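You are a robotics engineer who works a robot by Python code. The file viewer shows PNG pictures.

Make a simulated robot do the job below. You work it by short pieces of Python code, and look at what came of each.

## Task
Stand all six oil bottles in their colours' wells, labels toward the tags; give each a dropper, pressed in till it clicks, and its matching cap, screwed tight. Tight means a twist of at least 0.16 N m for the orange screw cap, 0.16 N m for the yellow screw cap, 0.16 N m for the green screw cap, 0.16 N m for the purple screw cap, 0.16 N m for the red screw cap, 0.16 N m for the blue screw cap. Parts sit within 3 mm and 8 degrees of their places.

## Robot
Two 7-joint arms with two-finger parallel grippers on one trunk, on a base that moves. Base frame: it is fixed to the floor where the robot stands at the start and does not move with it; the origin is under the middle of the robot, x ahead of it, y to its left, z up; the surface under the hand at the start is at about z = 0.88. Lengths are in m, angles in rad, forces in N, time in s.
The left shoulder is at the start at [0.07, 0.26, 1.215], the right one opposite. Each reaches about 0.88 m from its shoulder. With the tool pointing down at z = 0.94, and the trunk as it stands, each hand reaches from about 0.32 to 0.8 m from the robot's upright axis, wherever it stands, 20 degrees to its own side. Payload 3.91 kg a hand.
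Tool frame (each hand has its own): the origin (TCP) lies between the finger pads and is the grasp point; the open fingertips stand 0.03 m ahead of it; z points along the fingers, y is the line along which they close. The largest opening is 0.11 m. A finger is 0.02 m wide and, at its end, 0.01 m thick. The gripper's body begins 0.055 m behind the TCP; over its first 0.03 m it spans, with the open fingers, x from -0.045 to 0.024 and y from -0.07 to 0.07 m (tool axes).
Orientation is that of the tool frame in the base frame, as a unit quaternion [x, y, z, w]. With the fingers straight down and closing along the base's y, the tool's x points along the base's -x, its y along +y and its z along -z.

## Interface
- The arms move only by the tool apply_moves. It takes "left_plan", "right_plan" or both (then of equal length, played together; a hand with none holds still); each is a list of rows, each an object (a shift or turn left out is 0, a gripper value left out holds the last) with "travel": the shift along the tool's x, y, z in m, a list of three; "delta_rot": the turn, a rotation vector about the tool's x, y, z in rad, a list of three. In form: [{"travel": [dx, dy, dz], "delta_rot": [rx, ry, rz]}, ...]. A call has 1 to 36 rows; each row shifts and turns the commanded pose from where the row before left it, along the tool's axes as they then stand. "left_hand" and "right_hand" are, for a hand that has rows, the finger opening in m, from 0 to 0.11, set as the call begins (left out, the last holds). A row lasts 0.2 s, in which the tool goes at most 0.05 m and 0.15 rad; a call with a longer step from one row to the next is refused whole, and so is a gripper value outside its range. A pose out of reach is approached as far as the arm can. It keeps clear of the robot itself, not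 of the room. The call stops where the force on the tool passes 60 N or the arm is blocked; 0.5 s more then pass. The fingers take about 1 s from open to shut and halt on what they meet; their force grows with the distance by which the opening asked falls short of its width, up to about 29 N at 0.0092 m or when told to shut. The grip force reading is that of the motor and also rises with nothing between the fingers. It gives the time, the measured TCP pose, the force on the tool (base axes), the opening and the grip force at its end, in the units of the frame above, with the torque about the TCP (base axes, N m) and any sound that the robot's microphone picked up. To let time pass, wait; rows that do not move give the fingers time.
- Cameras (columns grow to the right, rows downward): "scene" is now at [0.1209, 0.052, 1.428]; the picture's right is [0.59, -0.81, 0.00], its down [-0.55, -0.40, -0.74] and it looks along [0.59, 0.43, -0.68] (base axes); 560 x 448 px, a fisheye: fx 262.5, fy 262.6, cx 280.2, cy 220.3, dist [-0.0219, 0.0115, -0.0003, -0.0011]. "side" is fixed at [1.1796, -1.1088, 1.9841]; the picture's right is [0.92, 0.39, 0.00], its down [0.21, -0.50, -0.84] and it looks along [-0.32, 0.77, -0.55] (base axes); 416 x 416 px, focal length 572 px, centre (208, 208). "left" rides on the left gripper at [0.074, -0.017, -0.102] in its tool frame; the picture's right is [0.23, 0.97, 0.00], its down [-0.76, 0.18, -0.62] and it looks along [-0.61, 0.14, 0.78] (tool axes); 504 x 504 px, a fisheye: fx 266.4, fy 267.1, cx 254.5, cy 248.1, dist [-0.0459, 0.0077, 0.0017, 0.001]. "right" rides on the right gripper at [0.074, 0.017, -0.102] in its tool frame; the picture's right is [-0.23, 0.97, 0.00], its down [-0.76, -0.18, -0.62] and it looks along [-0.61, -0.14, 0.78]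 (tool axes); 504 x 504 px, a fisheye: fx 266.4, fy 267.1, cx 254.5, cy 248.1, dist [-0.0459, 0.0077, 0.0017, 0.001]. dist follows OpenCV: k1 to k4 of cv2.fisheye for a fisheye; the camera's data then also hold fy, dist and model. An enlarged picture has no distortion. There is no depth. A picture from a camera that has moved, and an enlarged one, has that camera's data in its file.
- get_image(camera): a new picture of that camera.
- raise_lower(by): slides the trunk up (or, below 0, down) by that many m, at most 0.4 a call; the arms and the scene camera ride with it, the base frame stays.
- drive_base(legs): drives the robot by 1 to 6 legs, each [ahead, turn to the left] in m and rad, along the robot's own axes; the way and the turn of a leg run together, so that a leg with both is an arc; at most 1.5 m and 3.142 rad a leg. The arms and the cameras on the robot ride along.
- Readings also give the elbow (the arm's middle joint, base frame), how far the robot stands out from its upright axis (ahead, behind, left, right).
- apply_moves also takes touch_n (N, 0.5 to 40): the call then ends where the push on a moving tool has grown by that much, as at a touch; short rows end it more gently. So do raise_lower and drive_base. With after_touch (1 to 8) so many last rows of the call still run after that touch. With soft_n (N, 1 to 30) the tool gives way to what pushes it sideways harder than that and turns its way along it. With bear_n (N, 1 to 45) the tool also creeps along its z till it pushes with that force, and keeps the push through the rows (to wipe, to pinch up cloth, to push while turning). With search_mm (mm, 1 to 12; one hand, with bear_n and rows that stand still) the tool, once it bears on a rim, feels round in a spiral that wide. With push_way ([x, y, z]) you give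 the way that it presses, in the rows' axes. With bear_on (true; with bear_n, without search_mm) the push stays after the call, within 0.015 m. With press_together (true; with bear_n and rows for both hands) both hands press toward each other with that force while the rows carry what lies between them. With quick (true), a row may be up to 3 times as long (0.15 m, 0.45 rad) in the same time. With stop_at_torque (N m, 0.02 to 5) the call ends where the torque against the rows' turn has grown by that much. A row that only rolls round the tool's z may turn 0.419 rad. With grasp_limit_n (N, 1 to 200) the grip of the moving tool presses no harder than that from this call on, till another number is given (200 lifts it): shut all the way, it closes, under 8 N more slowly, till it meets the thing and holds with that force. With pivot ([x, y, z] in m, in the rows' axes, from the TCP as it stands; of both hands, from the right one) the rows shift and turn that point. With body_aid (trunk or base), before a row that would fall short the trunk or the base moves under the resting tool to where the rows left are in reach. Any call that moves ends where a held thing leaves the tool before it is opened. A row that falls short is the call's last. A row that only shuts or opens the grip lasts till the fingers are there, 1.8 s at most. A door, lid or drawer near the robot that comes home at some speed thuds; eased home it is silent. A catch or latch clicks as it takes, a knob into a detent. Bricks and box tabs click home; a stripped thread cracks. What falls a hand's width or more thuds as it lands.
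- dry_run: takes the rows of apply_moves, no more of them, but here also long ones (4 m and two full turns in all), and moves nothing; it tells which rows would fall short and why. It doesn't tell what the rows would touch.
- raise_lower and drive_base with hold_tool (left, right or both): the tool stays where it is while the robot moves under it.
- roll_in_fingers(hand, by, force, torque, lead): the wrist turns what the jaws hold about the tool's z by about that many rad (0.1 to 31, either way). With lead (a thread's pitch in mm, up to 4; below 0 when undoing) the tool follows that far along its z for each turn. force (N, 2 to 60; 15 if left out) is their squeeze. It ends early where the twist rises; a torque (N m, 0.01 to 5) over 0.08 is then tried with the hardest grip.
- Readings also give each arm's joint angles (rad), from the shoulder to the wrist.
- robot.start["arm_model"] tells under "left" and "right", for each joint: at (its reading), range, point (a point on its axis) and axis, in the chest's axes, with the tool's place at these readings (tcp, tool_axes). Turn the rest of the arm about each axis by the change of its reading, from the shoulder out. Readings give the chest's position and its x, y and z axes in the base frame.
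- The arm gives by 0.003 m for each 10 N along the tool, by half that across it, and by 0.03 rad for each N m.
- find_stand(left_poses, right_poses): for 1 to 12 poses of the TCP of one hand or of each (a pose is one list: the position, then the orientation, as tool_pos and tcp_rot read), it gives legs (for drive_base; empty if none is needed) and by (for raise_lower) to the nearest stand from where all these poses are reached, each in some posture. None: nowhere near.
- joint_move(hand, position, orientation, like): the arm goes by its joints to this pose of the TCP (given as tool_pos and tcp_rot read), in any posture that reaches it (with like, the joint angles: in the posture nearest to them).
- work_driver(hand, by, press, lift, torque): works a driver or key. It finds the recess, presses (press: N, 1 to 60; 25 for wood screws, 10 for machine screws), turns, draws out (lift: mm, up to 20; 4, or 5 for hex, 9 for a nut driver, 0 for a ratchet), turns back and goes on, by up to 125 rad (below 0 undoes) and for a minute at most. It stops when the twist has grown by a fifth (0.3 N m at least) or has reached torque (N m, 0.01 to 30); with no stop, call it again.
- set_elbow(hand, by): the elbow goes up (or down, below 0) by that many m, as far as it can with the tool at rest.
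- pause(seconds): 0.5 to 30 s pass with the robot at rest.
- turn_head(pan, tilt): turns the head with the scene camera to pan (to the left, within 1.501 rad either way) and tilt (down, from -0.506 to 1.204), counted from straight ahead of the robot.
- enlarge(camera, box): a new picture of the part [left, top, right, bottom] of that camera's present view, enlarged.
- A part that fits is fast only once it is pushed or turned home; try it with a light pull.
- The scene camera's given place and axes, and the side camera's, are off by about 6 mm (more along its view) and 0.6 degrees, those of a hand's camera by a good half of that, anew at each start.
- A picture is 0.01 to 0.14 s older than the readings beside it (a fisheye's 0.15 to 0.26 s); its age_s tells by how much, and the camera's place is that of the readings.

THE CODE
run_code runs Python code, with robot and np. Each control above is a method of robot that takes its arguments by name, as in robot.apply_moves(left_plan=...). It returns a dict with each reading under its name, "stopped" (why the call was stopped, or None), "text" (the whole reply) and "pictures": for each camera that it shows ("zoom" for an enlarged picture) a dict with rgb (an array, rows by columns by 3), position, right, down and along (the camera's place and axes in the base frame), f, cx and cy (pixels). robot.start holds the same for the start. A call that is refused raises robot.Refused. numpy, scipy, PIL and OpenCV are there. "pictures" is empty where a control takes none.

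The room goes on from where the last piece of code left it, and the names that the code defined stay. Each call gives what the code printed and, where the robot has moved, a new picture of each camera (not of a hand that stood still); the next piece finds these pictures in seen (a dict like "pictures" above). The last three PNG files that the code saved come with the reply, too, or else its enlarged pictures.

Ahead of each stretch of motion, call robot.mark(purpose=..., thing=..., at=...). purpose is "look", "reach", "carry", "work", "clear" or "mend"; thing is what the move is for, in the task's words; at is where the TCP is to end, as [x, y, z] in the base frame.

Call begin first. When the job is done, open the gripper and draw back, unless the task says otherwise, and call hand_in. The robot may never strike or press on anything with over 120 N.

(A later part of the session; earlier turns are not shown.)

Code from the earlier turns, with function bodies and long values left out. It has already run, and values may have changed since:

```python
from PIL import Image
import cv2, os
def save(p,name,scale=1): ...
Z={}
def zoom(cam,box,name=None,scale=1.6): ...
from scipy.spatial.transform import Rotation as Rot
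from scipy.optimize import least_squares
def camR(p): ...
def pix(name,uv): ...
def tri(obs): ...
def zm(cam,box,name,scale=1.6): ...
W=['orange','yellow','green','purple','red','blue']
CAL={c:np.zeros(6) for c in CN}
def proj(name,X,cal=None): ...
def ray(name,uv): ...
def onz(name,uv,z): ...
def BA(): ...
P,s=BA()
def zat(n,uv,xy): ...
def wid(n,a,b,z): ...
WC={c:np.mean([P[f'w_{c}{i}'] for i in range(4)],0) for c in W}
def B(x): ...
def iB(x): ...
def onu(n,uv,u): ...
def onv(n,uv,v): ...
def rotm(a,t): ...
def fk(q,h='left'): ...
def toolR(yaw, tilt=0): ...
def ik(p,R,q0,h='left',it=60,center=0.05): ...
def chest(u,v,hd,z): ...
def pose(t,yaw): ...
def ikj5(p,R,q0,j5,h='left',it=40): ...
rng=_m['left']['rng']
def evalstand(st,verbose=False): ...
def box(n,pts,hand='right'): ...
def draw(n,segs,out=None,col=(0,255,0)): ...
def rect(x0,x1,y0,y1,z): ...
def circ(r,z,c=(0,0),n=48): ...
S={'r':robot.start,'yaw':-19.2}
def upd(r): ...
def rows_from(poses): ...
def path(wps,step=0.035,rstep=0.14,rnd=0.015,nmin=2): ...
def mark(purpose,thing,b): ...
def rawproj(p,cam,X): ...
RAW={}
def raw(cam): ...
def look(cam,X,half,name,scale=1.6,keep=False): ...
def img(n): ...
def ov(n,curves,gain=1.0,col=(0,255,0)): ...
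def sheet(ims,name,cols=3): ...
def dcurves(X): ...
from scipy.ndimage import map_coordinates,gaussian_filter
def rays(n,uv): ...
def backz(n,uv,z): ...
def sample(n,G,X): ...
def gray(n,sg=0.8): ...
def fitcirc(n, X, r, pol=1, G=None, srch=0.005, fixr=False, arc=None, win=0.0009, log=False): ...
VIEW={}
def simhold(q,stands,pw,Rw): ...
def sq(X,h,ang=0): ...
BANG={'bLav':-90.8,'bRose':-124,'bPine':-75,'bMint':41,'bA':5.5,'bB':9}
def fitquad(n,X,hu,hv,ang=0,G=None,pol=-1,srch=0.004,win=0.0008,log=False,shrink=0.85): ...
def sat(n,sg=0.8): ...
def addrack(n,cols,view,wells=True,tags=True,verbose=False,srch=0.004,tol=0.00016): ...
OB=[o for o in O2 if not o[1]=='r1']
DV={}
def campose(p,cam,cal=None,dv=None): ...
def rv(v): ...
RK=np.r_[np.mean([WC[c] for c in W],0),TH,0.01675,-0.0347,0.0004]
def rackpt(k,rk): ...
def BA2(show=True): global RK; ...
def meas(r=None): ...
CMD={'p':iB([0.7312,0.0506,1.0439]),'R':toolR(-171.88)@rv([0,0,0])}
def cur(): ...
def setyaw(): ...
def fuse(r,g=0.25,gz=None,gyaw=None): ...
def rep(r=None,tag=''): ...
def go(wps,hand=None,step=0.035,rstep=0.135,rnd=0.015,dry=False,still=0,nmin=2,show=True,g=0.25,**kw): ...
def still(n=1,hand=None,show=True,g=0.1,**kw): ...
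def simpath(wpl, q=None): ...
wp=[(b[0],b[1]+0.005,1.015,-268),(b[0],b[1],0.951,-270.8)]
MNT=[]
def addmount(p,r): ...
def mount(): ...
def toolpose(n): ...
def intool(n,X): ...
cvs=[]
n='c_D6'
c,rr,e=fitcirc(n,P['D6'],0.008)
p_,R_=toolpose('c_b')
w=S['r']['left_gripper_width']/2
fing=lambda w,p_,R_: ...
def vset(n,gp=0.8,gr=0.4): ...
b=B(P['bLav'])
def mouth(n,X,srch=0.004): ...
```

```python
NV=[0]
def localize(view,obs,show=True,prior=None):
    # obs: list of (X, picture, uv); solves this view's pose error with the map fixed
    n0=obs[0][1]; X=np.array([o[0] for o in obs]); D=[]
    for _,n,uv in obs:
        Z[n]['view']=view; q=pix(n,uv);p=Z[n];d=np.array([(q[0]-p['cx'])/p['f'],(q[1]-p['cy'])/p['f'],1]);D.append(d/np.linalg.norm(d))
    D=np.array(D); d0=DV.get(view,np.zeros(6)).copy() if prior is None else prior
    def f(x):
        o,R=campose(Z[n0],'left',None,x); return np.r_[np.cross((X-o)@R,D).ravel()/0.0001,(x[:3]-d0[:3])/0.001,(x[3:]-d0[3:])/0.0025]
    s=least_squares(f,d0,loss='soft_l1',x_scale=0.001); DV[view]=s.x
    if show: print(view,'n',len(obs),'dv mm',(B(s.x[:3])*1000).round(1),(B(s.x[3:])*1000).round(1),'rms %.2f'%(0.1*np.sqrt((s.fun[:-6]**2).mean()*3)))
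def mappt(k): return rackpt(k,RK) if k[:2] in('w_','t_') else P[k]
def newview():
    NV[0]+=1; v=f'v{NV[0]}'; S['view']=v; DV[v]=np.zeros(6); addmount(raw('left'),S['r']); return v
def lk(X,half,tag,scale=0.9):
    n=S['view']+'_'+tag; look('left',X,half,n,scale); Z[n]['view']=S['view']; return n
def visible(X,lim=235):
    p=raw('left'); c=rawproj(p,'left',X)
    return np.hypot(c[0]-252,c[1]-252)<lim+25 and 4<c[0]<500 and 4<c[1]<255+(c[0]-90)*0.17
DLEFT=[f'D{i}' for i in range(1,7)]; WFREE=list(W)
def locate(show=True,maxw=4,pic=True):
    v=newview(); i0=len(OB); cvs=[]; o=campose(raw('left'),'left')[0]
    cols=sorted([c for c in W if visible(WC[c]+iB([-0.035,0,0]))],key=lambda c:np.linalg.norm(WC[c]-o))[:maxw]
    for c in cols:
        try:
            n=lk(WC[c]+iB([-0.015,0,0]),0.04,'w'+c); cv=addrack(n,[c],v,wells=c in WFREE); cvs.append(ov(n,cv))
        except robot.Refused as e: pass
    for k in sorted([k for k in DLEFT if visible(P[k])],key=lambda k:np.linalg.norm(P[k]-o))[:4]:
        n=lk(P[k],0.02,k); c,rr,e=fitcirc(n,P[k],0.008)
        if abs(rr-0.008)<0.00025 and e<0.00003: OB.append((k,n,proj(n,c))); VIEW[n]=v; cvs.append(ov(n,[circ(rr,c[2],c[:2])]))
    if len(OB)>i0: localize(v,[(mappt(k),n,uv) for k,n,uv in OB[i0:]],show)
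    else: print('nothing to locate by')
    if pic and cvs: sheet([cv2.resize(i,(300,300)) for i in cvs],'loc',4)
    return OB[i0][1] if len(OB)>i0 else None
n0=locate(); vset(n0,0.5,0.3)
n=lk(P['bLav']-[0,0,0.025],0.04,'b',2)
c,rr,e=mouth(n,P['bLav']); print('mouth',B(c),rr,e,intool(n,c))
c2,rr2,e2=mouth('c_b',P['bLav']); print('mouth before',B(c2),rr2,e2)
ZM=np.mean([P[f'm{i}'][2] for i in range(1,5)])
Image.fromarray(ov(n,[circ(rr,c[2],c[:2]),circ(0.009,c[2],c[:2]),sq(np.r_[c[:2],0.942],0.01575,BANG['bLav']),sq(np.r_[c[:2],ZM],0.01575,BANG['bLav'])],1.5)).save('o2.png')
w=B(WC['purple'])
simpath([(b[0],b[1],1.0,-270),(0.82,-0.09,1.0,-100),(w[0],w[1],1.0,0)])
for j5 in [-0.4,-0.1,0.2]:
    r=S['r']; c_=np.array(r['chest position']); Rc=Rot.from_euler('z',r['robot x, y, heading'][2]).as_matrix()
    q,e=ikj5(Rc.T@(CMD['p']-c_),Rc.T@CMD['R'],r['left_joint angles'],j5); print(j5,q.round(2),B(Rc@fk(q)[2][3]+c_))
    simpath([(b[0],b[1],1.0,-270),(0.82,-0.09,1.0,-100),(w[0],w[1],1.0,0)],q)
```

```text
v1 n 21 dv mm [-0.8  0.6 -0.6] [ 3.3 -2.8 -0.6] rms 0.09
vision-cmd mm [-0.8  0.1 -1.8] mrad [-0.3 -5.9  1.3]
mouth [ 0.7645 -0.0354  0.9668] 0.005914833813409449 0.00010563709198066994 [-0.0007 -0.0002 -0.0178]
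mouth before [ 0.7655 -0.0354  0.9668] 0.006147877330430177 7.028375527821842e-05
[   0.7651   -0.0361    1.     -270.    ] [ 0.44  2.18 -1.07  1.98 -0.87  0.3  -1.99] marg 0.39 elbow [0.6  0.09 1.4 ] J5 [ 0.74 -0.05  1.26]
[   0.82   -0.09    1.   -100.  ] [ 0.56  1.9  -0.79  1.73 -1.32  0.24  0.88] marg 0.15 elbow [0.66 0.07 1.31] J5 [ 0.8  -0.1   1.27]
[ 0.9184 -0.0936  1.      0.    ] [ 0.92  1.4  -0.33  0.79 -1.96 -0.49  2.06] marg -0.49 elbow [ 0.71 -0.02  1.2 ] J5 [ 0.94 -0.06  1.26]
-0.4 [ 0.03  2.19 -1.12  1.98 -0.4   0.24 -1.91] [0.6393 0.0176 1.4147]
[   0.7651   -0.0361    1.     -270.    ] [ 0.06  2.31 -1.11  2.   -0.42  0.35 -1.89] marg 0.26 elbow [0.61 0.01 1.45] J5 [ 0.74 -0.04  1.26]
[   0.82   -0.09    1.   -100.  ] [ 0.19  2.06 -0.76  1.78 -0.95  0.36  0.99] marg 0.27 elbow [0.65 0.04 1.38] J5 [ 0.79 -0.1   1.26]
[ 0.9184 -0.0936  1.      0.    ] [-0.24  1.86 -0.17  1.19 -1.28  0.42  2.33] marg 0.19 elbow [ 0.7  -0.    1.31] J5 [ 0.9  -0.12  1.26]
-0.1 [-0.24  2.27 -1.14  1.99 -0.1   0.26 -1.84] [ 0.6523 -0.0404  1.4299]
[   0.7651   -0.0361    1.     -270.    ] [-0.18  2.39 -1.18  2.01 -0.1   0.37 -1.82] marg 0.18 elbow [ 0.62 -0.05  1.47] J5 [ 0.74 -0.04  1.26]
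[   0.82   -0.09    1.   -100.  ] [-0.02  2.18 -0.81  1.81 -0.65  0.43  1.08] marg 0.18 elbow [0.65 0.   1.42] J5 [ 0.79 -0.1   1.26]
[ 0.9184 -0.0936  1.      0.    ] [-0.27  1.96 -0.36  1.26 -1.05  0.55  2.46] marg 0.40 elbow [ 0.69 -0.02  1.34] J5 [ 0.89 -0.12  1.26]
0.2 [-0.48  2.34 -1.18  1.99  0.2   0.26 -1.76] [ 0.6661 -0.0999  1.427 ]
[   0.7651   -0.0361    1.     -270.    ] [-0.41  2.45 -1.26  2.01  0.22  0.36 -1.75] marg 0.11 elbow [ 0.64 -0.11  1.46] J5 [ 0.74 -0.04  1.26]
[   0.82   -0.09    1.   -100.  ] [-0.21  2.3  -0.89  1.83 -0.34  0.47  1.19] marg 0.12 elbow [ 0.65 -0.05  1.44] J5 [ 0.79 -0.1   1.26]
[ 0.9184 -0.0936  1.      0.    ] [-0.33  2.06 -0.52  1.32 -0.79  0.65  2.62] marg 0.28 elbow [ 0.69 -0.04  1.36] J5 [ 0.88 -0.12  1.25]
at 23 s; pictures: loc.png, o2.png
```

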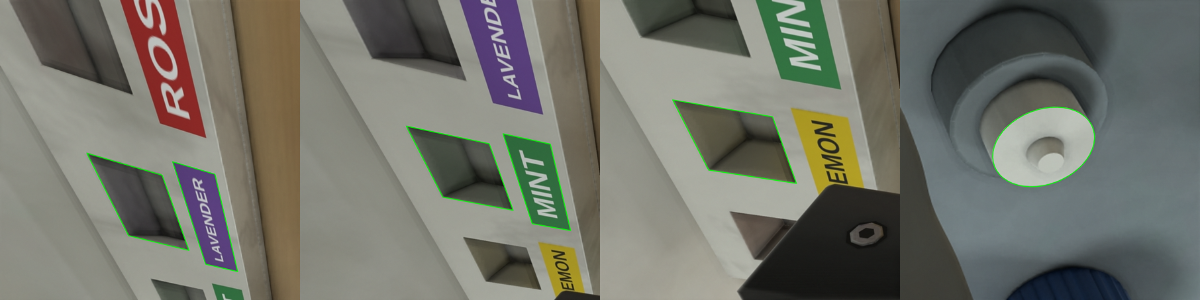

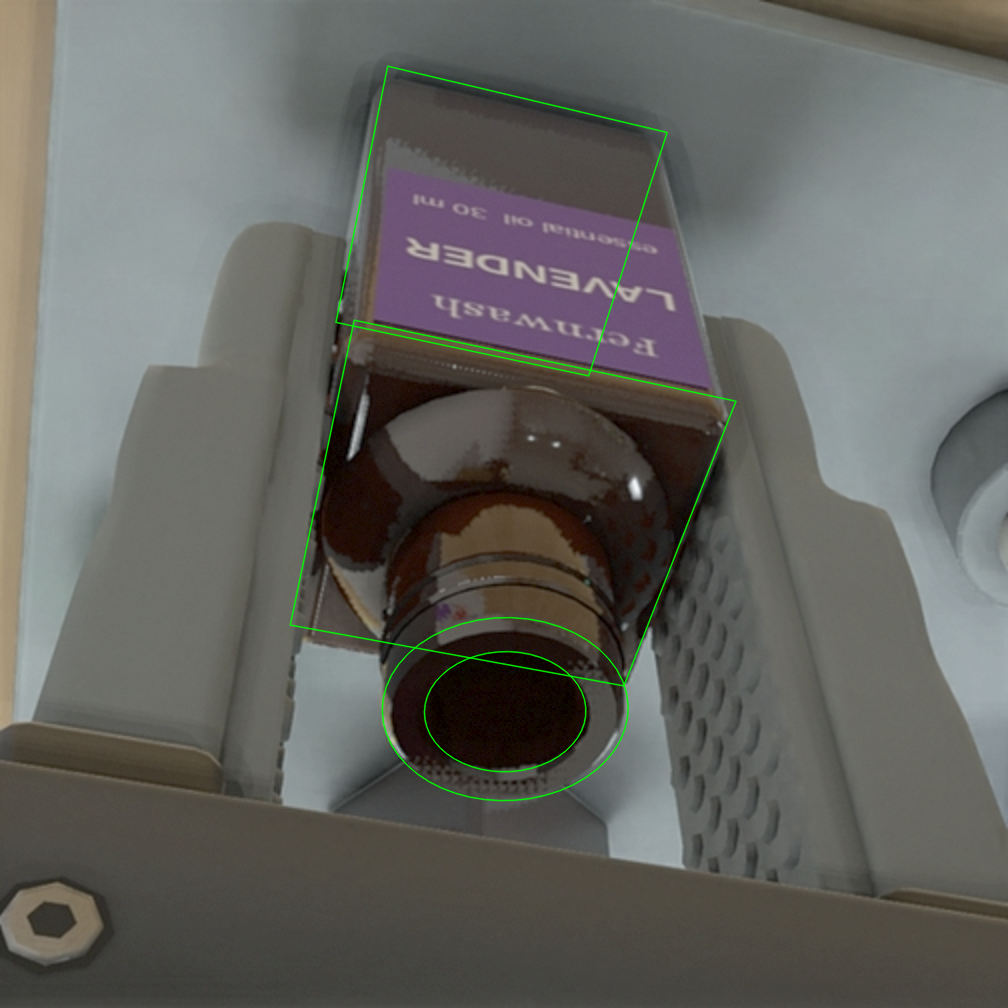

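```python
HELD={'c':'purple','bot':intool(n,np.r_[c[:2],ZM]),'mouth':intool(n,c)}; print(HELD)
def carry_target(col,gap):
    X=WC[col]+[0,0,gap]-toolR(0.15)@HELD['bot']; return list(B(X))+[0.15]
t=carry_target('purple',0.008)
wp=[(b[0],b[1],0.995,-270.8),(0.80,-0.07,1.0,-120),(0.86,t[1],0.995,-12),(0.90,t[1],t[2]+0.004,0),t]
go(wp,rstep=0.2,dry=True)
```

```text
{'c': 'purple', 'bot': array([-0.0007,  0.0003,  0.0649]), 'mouth': array([-0.0007, -0.0002, -0.0178])}
28 every row is in reach
at 23 s; pictures: scene, side
```

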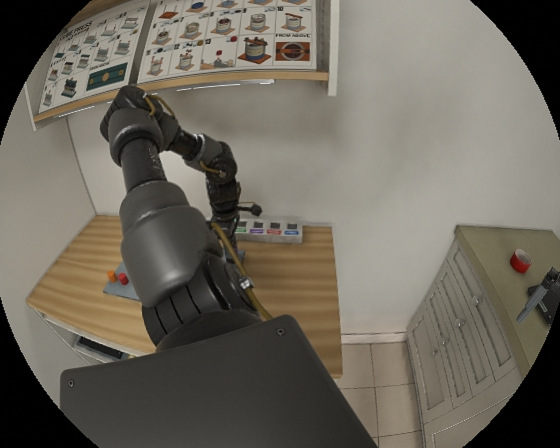

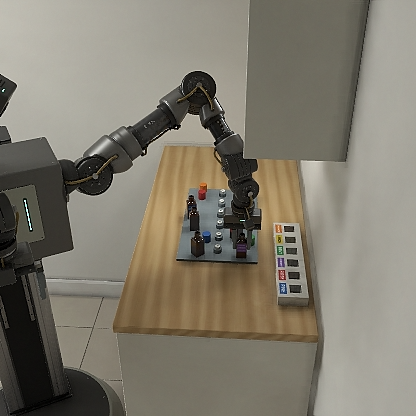

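```python
mark('carry','lavender oil bottle',t)
r=robot.set_elbow(hand='left',by=0.047); fuse(r,0.2); rep(r)
simpath(wp)
r=go(wp,rstep=0.2)
n0=locate(); vset(n0,0.8,0.3)
def heldpic(col,extra=[]):
    p_,R_=toolpose(S['n0']); bot=p_+R_@HELD['bot']
    n=lk(bot+[0,0,0.035],0.05,'b',2)
    print('bottom - well (mm)',(B(bot-WC[col])*1000).round(2),'tool yaw',np.degrees(np.arctan2(-B(R_[:,0])[1],-B(R_[:,0])[0])).round(2),'tilt',B(R_[:,2])[:2])
    c,rr,e=mouth(n,p_+R_@HELD['mouth'],0.002); print('mouth shift in tool',((intool(n,c)-HELD['mouth'])*1000).round(2),rr)
    Image.fromarray(ov(n,[circ(0.006,0,(0,0))@R_.T+p_+R_@HELD['mouth'],np.array(rect(-.01575,.01575,-.01575,.01575,0))@R_.T+bot,sq(WC[col],0.01675)],1.4)).save('o2.png')
    return bot
S['n0']=n0; bot=heldpic('purple')
```

```text
t 24.3 cmd [ 0.7646 -0.0362  0.95  ] yaw -270.76 inn [-0.9 -0.4  0.1] [-3. -2.  0.] F [0.5 0.7 2. ] T [ 0.01  0.03 -0.07] w 0.0315 ff 29.0 stop None
   q [0.079, 2.183, -1.131, 1.986, -0.442, 0.239, -1.923] elbow [0.64 0.03 1.41] chest z 1.216
[   0.7651   -0.0361    0.995  -270.8   ] [ 0.1   2.29 -1.11  2.   -0.46  0.34 -1.92] marg 0.28 elbow [0.61 0.02 1.44] J5 [ 0.74 -0.04  1.26]
[   0.8    -0.07    1.   -120.  ] [ 0.27  2.12 -0.89  1.87 -0.88  0.35  0.65] marg 0.29 elbow [0.63 0.05 1.39] J5 [ 0.78 -0.08  1.26]
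[  0.86   -0.094   0.995 -12.   ] [ 0.26  1.88 -0.59  1.54 -1.26  0.31  2.32] marg 0.21 elbow [0.67 0.04 1.32] J5 [ 0.84 -0.11  1.26]
[ 0.9    -0.094   0.9869  0.    ] [-0.03  1.81 -0.28  1.29 -1.33  0.31  2.37] marg 0.14 elbow [0.69 0.02 1.29] J5 [ 0.88 -0.11  1.25]
[ 0.9176 -0.094   0.9829  0.15  ] [-0.26  1.83 -0.15  1.19 -1.27  0.38  2.33] marg 0.14 elbow [ 0.7 -0.   1.3] J5 [ 0.9  -0.12  1.24]
 t 30.3 cmd [ 0.9171 -0.0937  0.9832] yaw 0.14 inn [-2.1  1.1  1.2] [-4.  1. -1.] F [ 0.2 -0.5 -1.3] T [0.03 0.01 0.02] w 0.0315 ff 29.1 stop None
   q [-0.241, 1.88, -0.271, 1.232, -1.166, 0.452, 2.393] elbow [ 0.7  -0.    1.31] chest z 1.2147
   >> left joints allow a turn about the tool's z of: [6.283, -0.698]
v2 n 28 dv mm [-1.3  2.1 -2. ] [-0.3  0.6 -0.9] rms 0.06
vision-cmd mm [-0.8  2.2 -1.6] mrad [-2.8 -1.2 -2.5]
bottom - well (mm) [-1.24  2.22  6.69] tool yaw -0.01 tilt [ 0.0011 -0.0038]
mouth shift in tool [-0.9  -0.35  0.  ] 0.006167794829319331
at 30 s; pictures: scene, left, side, loc.png, o2.png
```

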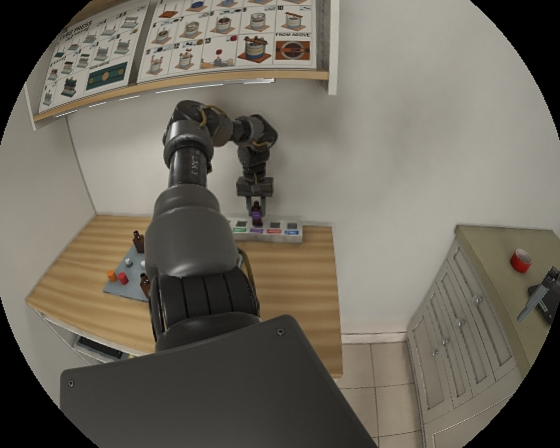

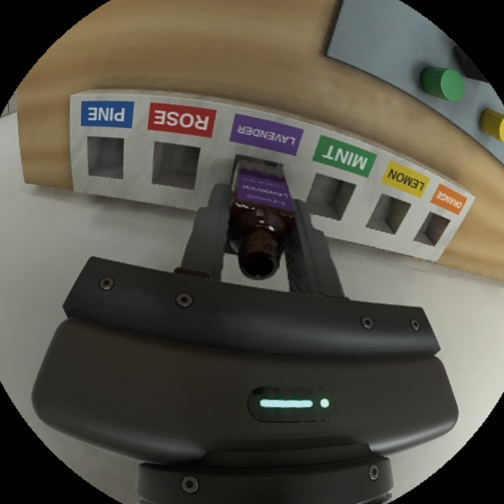

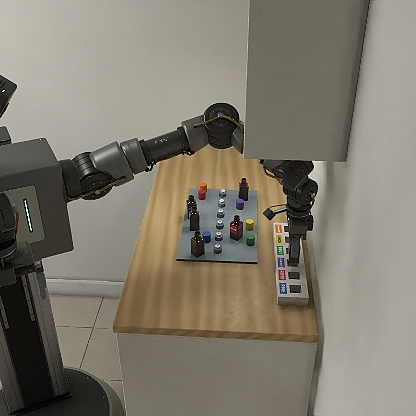

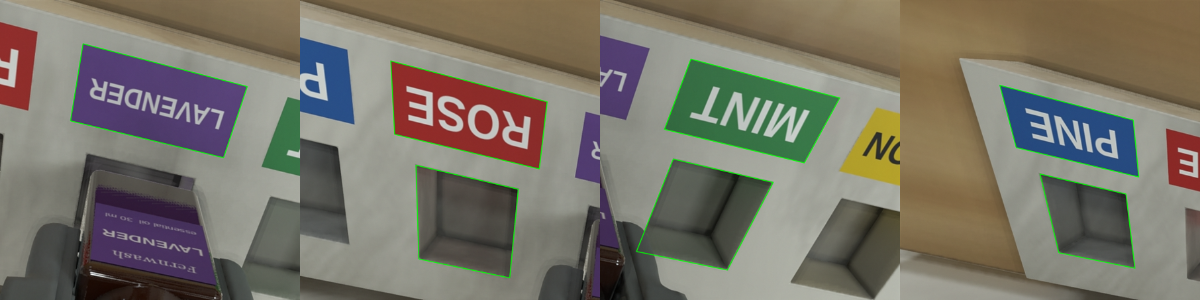

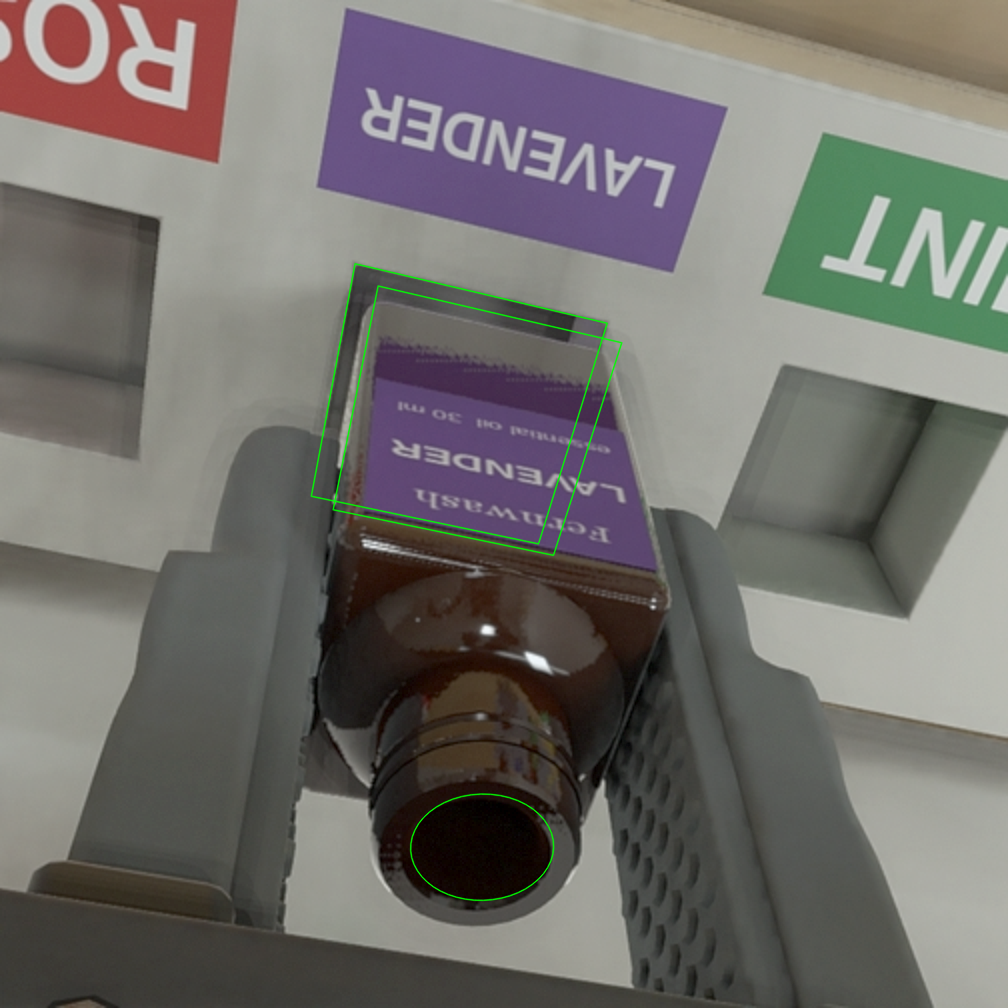

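```python
def boxc(bot,R_,h=0.01575,H=0.058):
    a=np.array(rect(-h,h,-h,h,0))@R_.T+bot; b_=np.array(rect(-h,h,-h,h,-H))@R_.T+bot
    return [a,b_]+[np.array([a[i],b_[i]]) for i in range(4)]
p_,R_=toolpose(S['n0'])
look('side',bot+[0,0,0.03],0.06,'e_d',2.2); look('scene',bot+[0,0,0.03],0.06,'e_s',1.65)
sheet([ov('e_d',boxc(bot,R_)+[sq(WC['purple'],0.01675)]+fing(0.01575,p_,R_),1.3),ov('e_s',[],1.3)],'o1',2)
look('side',iB([0.85,-0.09,1.25]),0.25,'e_d2',2,True)
```

```text
at 30 s; pictures: o1.png, e_d2.png
```

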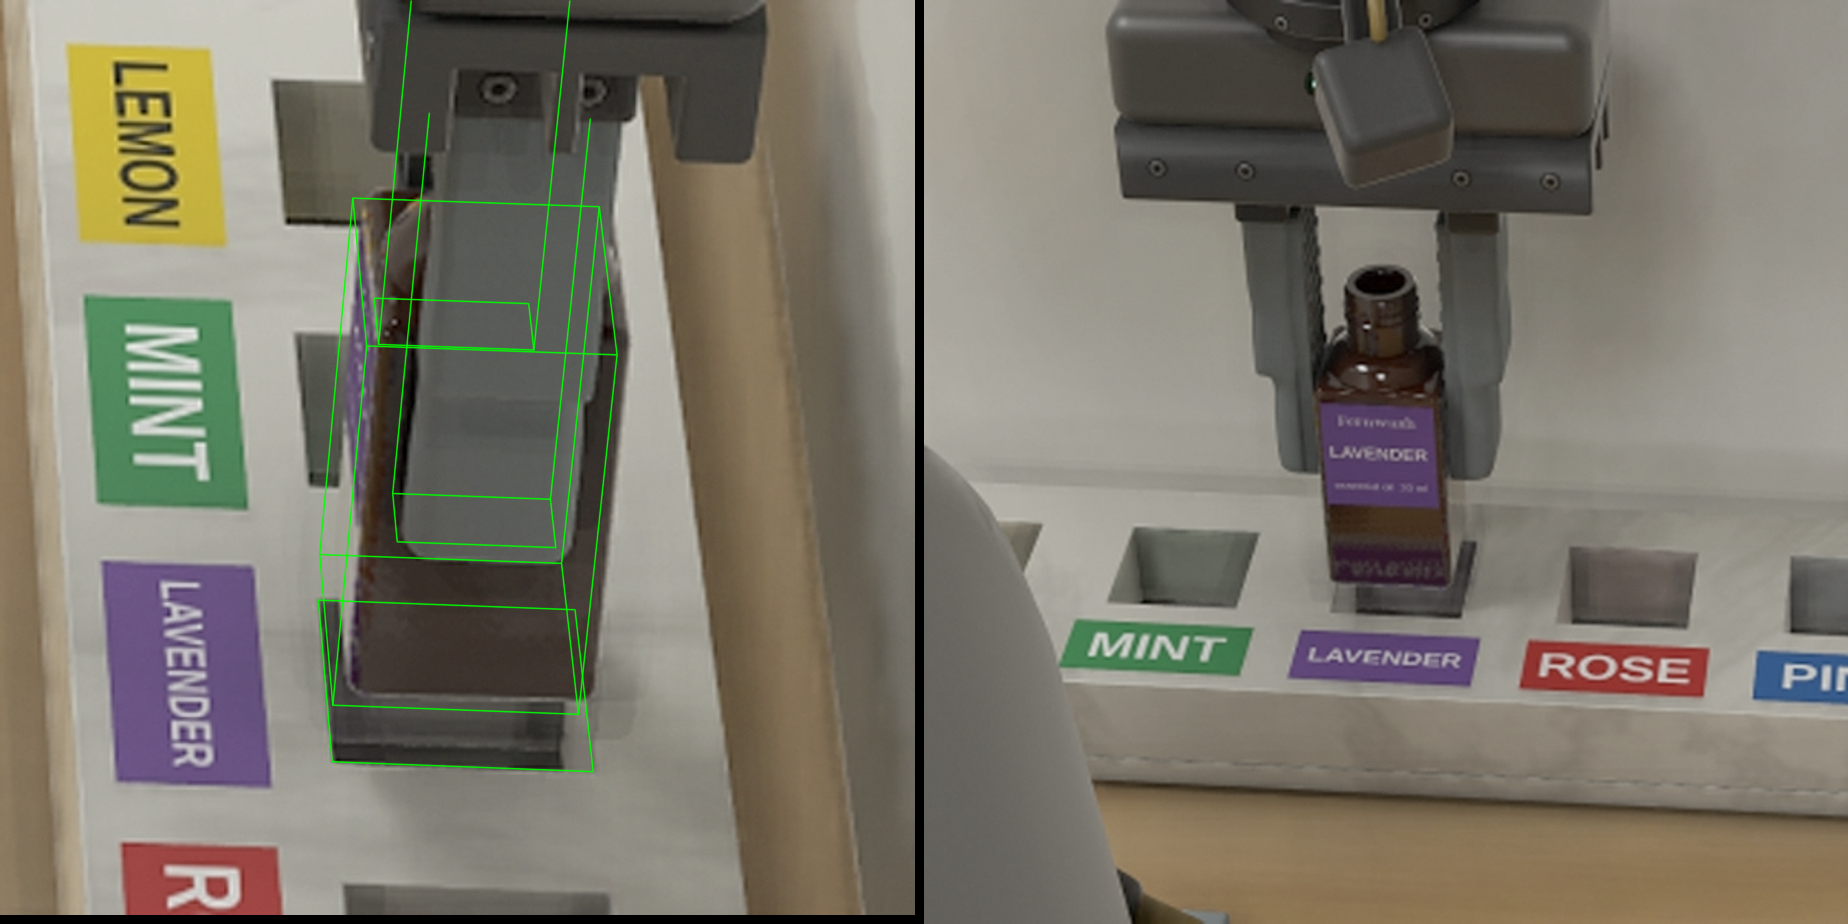

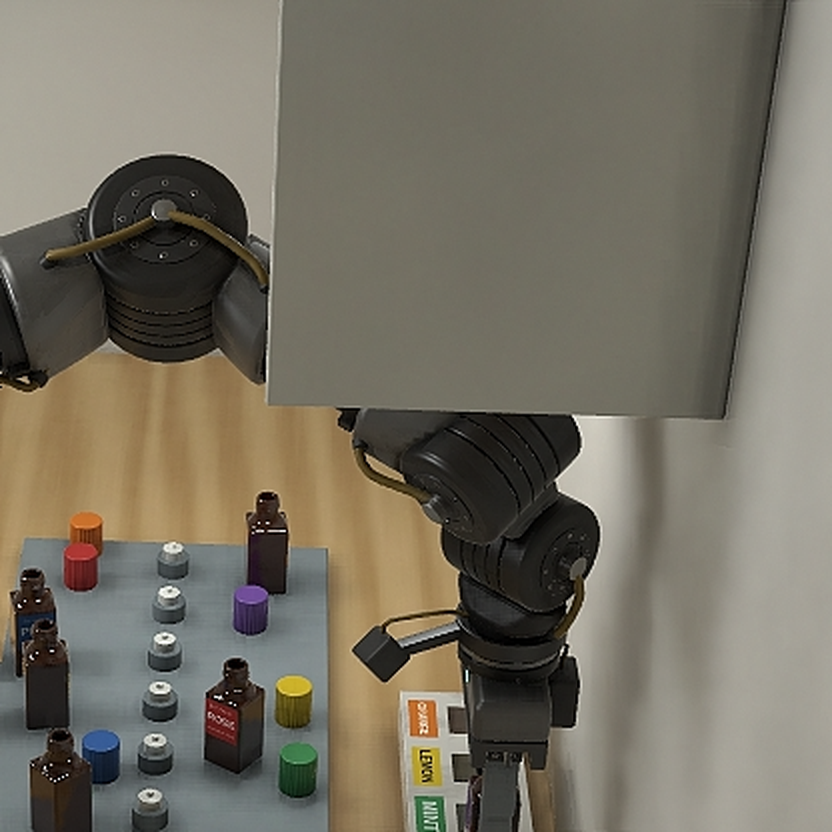

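```python
RAW.clear()
r=robot.get_image(camera='left'); print(r['text'][:600], r['pictures']['left']['age_s'])
n0=locate(pic=False); S['n0']=n0; print(B(toolpose(n0)[0]),B(CMD['p']))
bot=heldpic('purple')
```

```text
taken 0.216
v3 n 28 dv mm [-1.2  2.1 -2. ] [-0.2  0.7 -0.9] rms 0.05
[ 0.9159 -0.0914  0.9817] [ 0.9165 -0.0919  0.9819]
bottom - well (mm) [-1.68  2.33  6.78] tool yaw 0.0 tilt [ 0.0005 -0.0038]
mouth shift in tool [-1.24 -0.47  0.  ] 0.006155688858792503
at 30 s; pictures: o2.png
```

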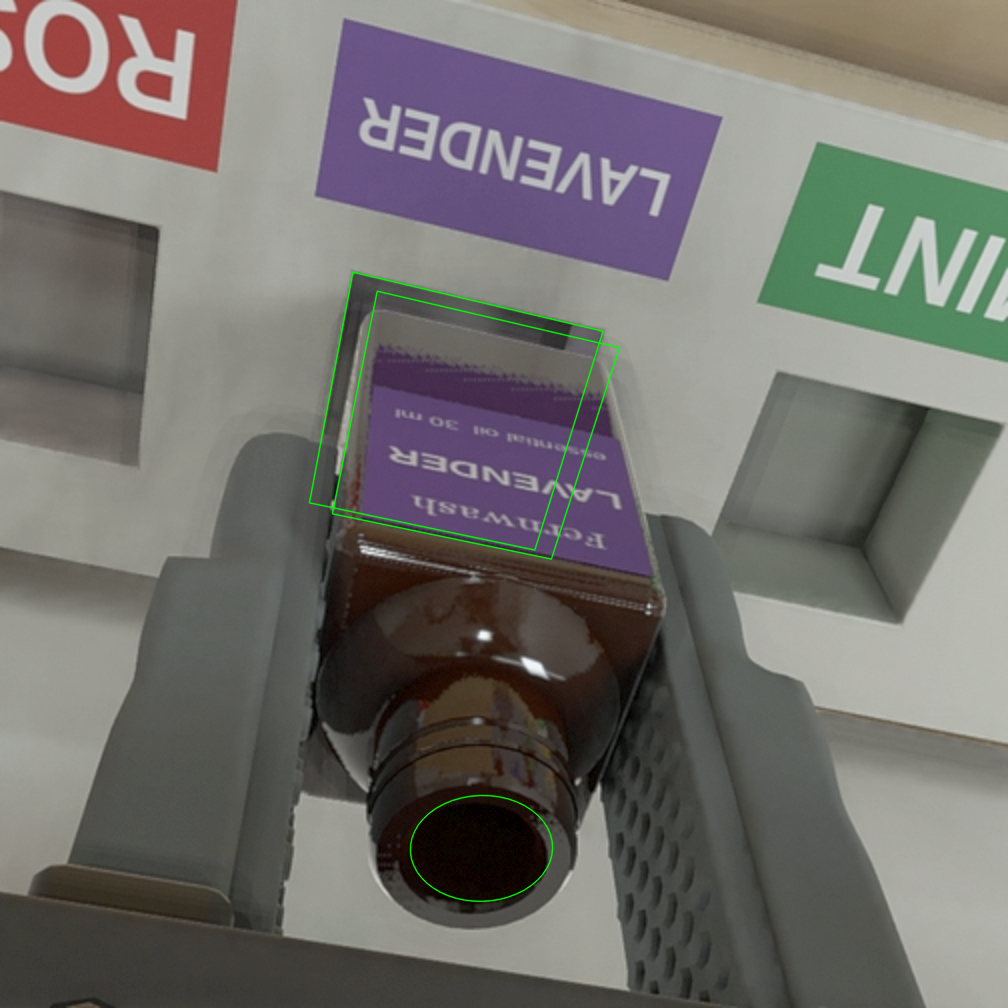

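```python
print([m[0] for m in MNT])
_t,_R=mount(); MT=np.array([0.074,-0.017,-0.102]); MR=_R.copy(); print(_t,MR)
def mount(): return MT,MR
s=BA2()
ZM=np.mean([P[f'm{i}'][2] for i in range(1,5)])
c,rr,e=mouth('v1_b',P['bLav'])
HELD={'c':'purple','bot':intool('v1_b',np.r_[c[:2],ZM]),'mouth':intool('v1_b',c)}; print(HELD)
bot=heldpic('purple')
p_,R_=toolpose(S['n0']); print(B(p_))
sheet([ov('e_d',boxc(bot,R_)+[sq(WC['purple'],0.01675)]+fing(0.01575,p_,R_),1.3)],'o1',1)
```

```text
[array([ 0.0738, -0.016 , -0.1008]), array([ 0.0739, -0.016 , -0.1025]), array([ 0.0746, -0.0184, -0.1007]), array([ 0.0717, -0.0175, -0.1005]), array([ 0.0717, -0.0175, -0.1005])]
[ 0.0731 -0.0171 -0.101 ] [[ 0.2267 -0.7621 -0.6065]
 [ 0.974   0.1771  0.1416]
 [-0.0005 -0.6228  0.7824]]
left [-0.0029  0.     -0.0004  0.0003  0.005   0.0019] +- [0.0004 0.0018 0.0022 0.0011 0.0014 0.0017]
0left [ 0.0011 -0.0002  0.0003 -0.0014 -0.0012  0.001 ] rms mm 0.33 11
0scene [-0.0001  0.0002 -0.      0.0002  0.0001  0.0001] rms mm 0.21 63
0side [ 0. -0. -0. -0.  0. -0.] rms mm 0.23 86
aleft [-0.0003 -0.     -0.0006  0.      0.0002  0.001 ] rms mm 0.01 6
ascene [ 0.     -0.0001  0.0001 -0.     -0.0001 -0.0001] rms mm 0.03 5
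bleft [-0.0003 -0.0001  0.0009 -0.0013 -0.0023  0.0007] rms mm 0.08 33
cleft [ 0.0012 -0.0005  0.0019 -0.0008  0.0013 -0.0015] rms mm 0.06 17
v1 [-0.0001  0.0003  0.0002  0.0031 -0.0014 -0.0002] rms mm 0.09 21
v2 [-0.0007  0.0003 -0.0012 -0.      0.0009 -0.0004] rms mm 0.05 28
v3 [-0.0007  0.0003 -0.0012 -0.      0.001  -0.0004] rms mm 0.05 28
rack [ 0.9185 -0.0656  0.9105] 0.09022606963882425 [ 0.0168 -0.0349  0.0004] +- [0.0004 0.0005 0.0028 0.0019 0.     0.     0.    ]
{'c': 'purple', 'bot': array([-0.0007,  0.0006,  0.0643]), 'mouth': array([-0.0004,  0.0001, -0.0184])}
bottom - well (mm) [-0.45  2.08  6.54] tool yaw 0.03 tilt [ 0.0003 -0.0033]
mouth shift in tool [-0.33 -0.14  0.  ] 0.0061714851499501296
[ 0.9174 -0.093   0.9814]
at 30 s; pictures: o2.png, o1.png
```

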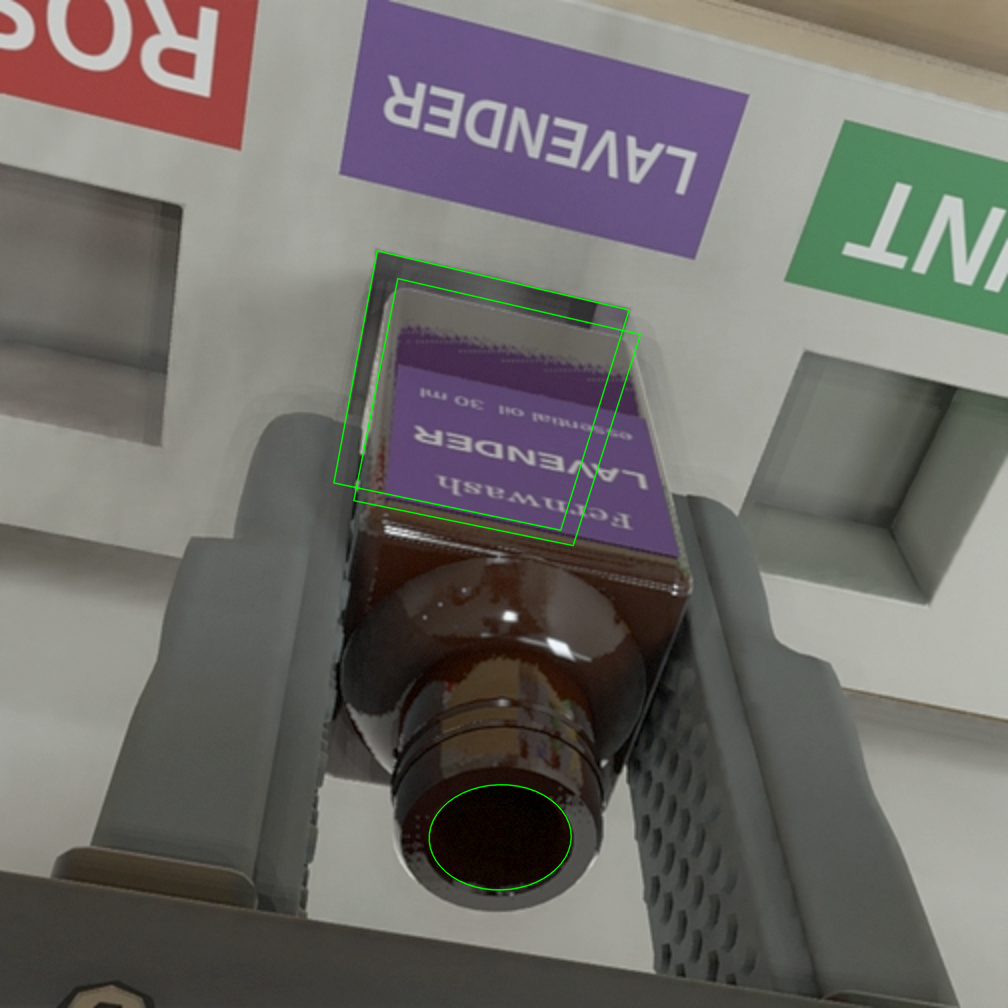

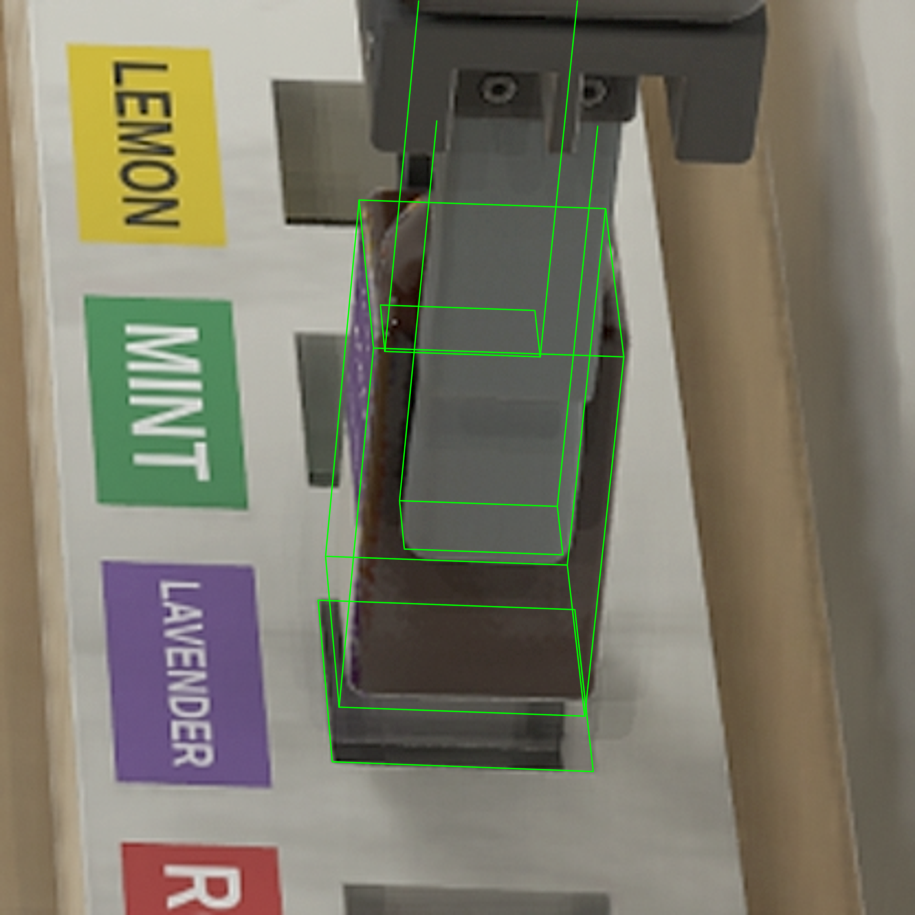

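```python
vset(S['n0'],1.0,0.3)
def steps(deltas,dyaw=None,hand=None,show=True,g=0.2,**kw):
    # bench-frame shifts per row (and yaw steps in deg), upright tool
    p,R=cur(); poses=[]; y=S['yaw']
    for i,d in enumerate(deltas):
        p=p+iB(d); y+=0 if dyaw is None else dyaw[i]; poses.append((p,toolR(y) if kw.get('level',True) else rv([0,0,np.radians(y-S['yaw'])])@R))
    kw.pop('level',None)
    if hand is not None: kw['left_hand']=hand
    r=robot.apply_moves(left_plan=rows_from(poses),**kw); CMD['p'],CMD['R']=poses[-1]; S['yaw']=y
    e=meas(r)[0]-CMD['p']
    if r['stopped'] or np.linalg.norm(e)>0.004 or 'bear_n' in kw or 'touch' in r['text']: fuse(r,g if np.linalg.norm(e[:2])<0.004 else 1,1,1 if 'stop_at_torque' in kw else None)
    else: fuse(r,g)
    if show: rep(r)
    return r
t=B(CMD['p'])+[-0.0003,-0.002,-0.031]
mark('carry','lavender oil bottle',t)
r=steps([(-0.0003,-0.002,-0.002),(0,0,-0.002),(0,0,-0.002),(0,0,-0.003)]+[(0,0,-0.005)]*3+[(0,0,-0.003)]+[(0,0,-0.0015)]*6,touch_n=4)
print(r['text'])
```

```text
vision-cmd mm [ 1.  -1.1 -0.5] mrad [-1.5 -0.1 -1.1]
 t 32.1 cmd [ 0.9172 -0.0948  0.9726] yaw 0.05 inn [ 0.   1.  27.2] [-2.  2. -2.] F [-0.2  0.1 -1.1] T [ 0.02 -0.01  0.03] w 0.0315 ff 28.8 stop stopped in row 6 (left hand): the force on the tool changed by as much as was asked; the commanded pose now lies on the row's line, as far along as the tool got
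   q [-0.271, 1.864, -0.251, 1.232, -1.152, 0.438, 2.4] elbow [ 0.7  -0.    1.31] chest z 1.2147
   >> left joints allow a turn about the tool's z of: [6.283, -0.698] | stopped in row 6 (left hand): the force on the tool changed by as much as was asked; the commanded pose now lies on the row's line, as far along as the tool got
time: 32.1
left_tool_pos: [0.8969, 0.2136, 0.9726]
left_tcp_rot: [-0.167, 0.986, -0.001, -0.001]
left_force: [-0.2, 0.0, -1.1]
left_torque: [0.02, 0.0, 0.03]
left_gripper_width: 0.0315
left_finger_force: 28.8
left_joint angles: [-0.271, 1.864, -0.251, 1.232, -1.152, 0.438, 2.4]
left_elbow: [0.664, 0.2269, 1.3073]
right_tool_pos: [0.4802, -0.4671, 1.2106]
right_tcp_rot: [0.361, 0.932, 0.0, -0.003]
right_force: [-0.4, -0.4, 0.5]
right_torque: [0.0, -0.01, -0.01]
right_gripper_width: 0.1098
right_finger_force: 0.0
right_joint angles: [2.484, -0.005, -2.018, 1.658, -1.023, 0.874, -3.007]
right_elbow: [0.2282, -0.5347, 1.5071]
left joints allow a turn about the tool's z of: [6.283, -0.698]
trunk travel left (down, up): [-0.725, 0.215]
robot x, y, heading: [0.1443, -0.1559, -0.734]
stands out: [0.504, 0.284, 0.822, 0.326]
chest position: [0.1496, -0.1548, 1.2147]
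chest axes: [[0.7425, -0.6698, 0.0], [0.6698, 0.7425, -0.0002], [0.0002, 0.0002, 1.0]]
head pan, tilt: [1.148, 0.621]
stopped in row 6 (left hand): the force on the tool changed by as much as was asked; the commanded pose now lies on the row's line, as far along as the tool got
at 32 s; pictures: scene, left, side
```

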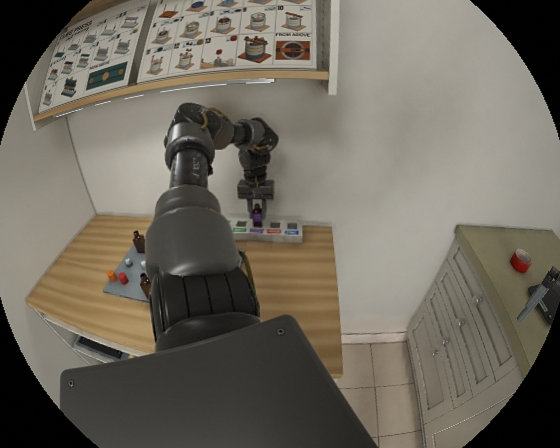

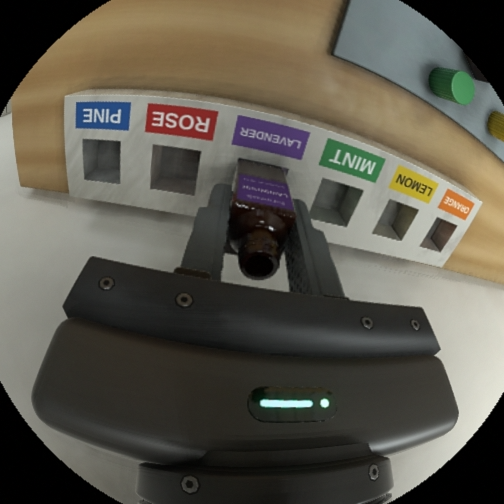

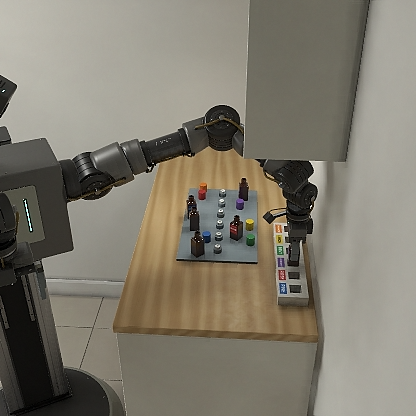

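```python
def sidepic(bot,R_,p_,col,w=0.01575):
    look('side',bot+[0,0,0.02],0.045,'e_d',2.2); look('scene',bot+[0,0,0.02],0.045,'e_s',1.65)
    sheet([ov('e_d',[sq(WC[col],0.01675)]+boxc(bot,R_)[:1],1.3),ov('e_s',[],1.3)],'o1',2)
n0=locate(pic=False); S['n0']=n0; vset(n0,0,0)
bot=heldpic('purple'); p_,R_=toolpose(n0); sidepic(bot,R_,p_,'purple')
```

```text
v4 n 28 dv mm [ 0.4  0.3 -0.8] [ 0.6 -2.6  0.8] rms 0.05
vision-cmd mm [ 1.2 -0.4 -1.1] mrad [-1.2 -4.1  0.1]
bottom - well (mm) [ 0.65 -0.02 -3.33] tool yaw 0.06 tilt [ 0.0036 -0.0015]
mouth shift in tool [-0.34 -0.11  0.  ] 0.0061825220569311345
at 32 s; pictures: o2.png, o1.png
```

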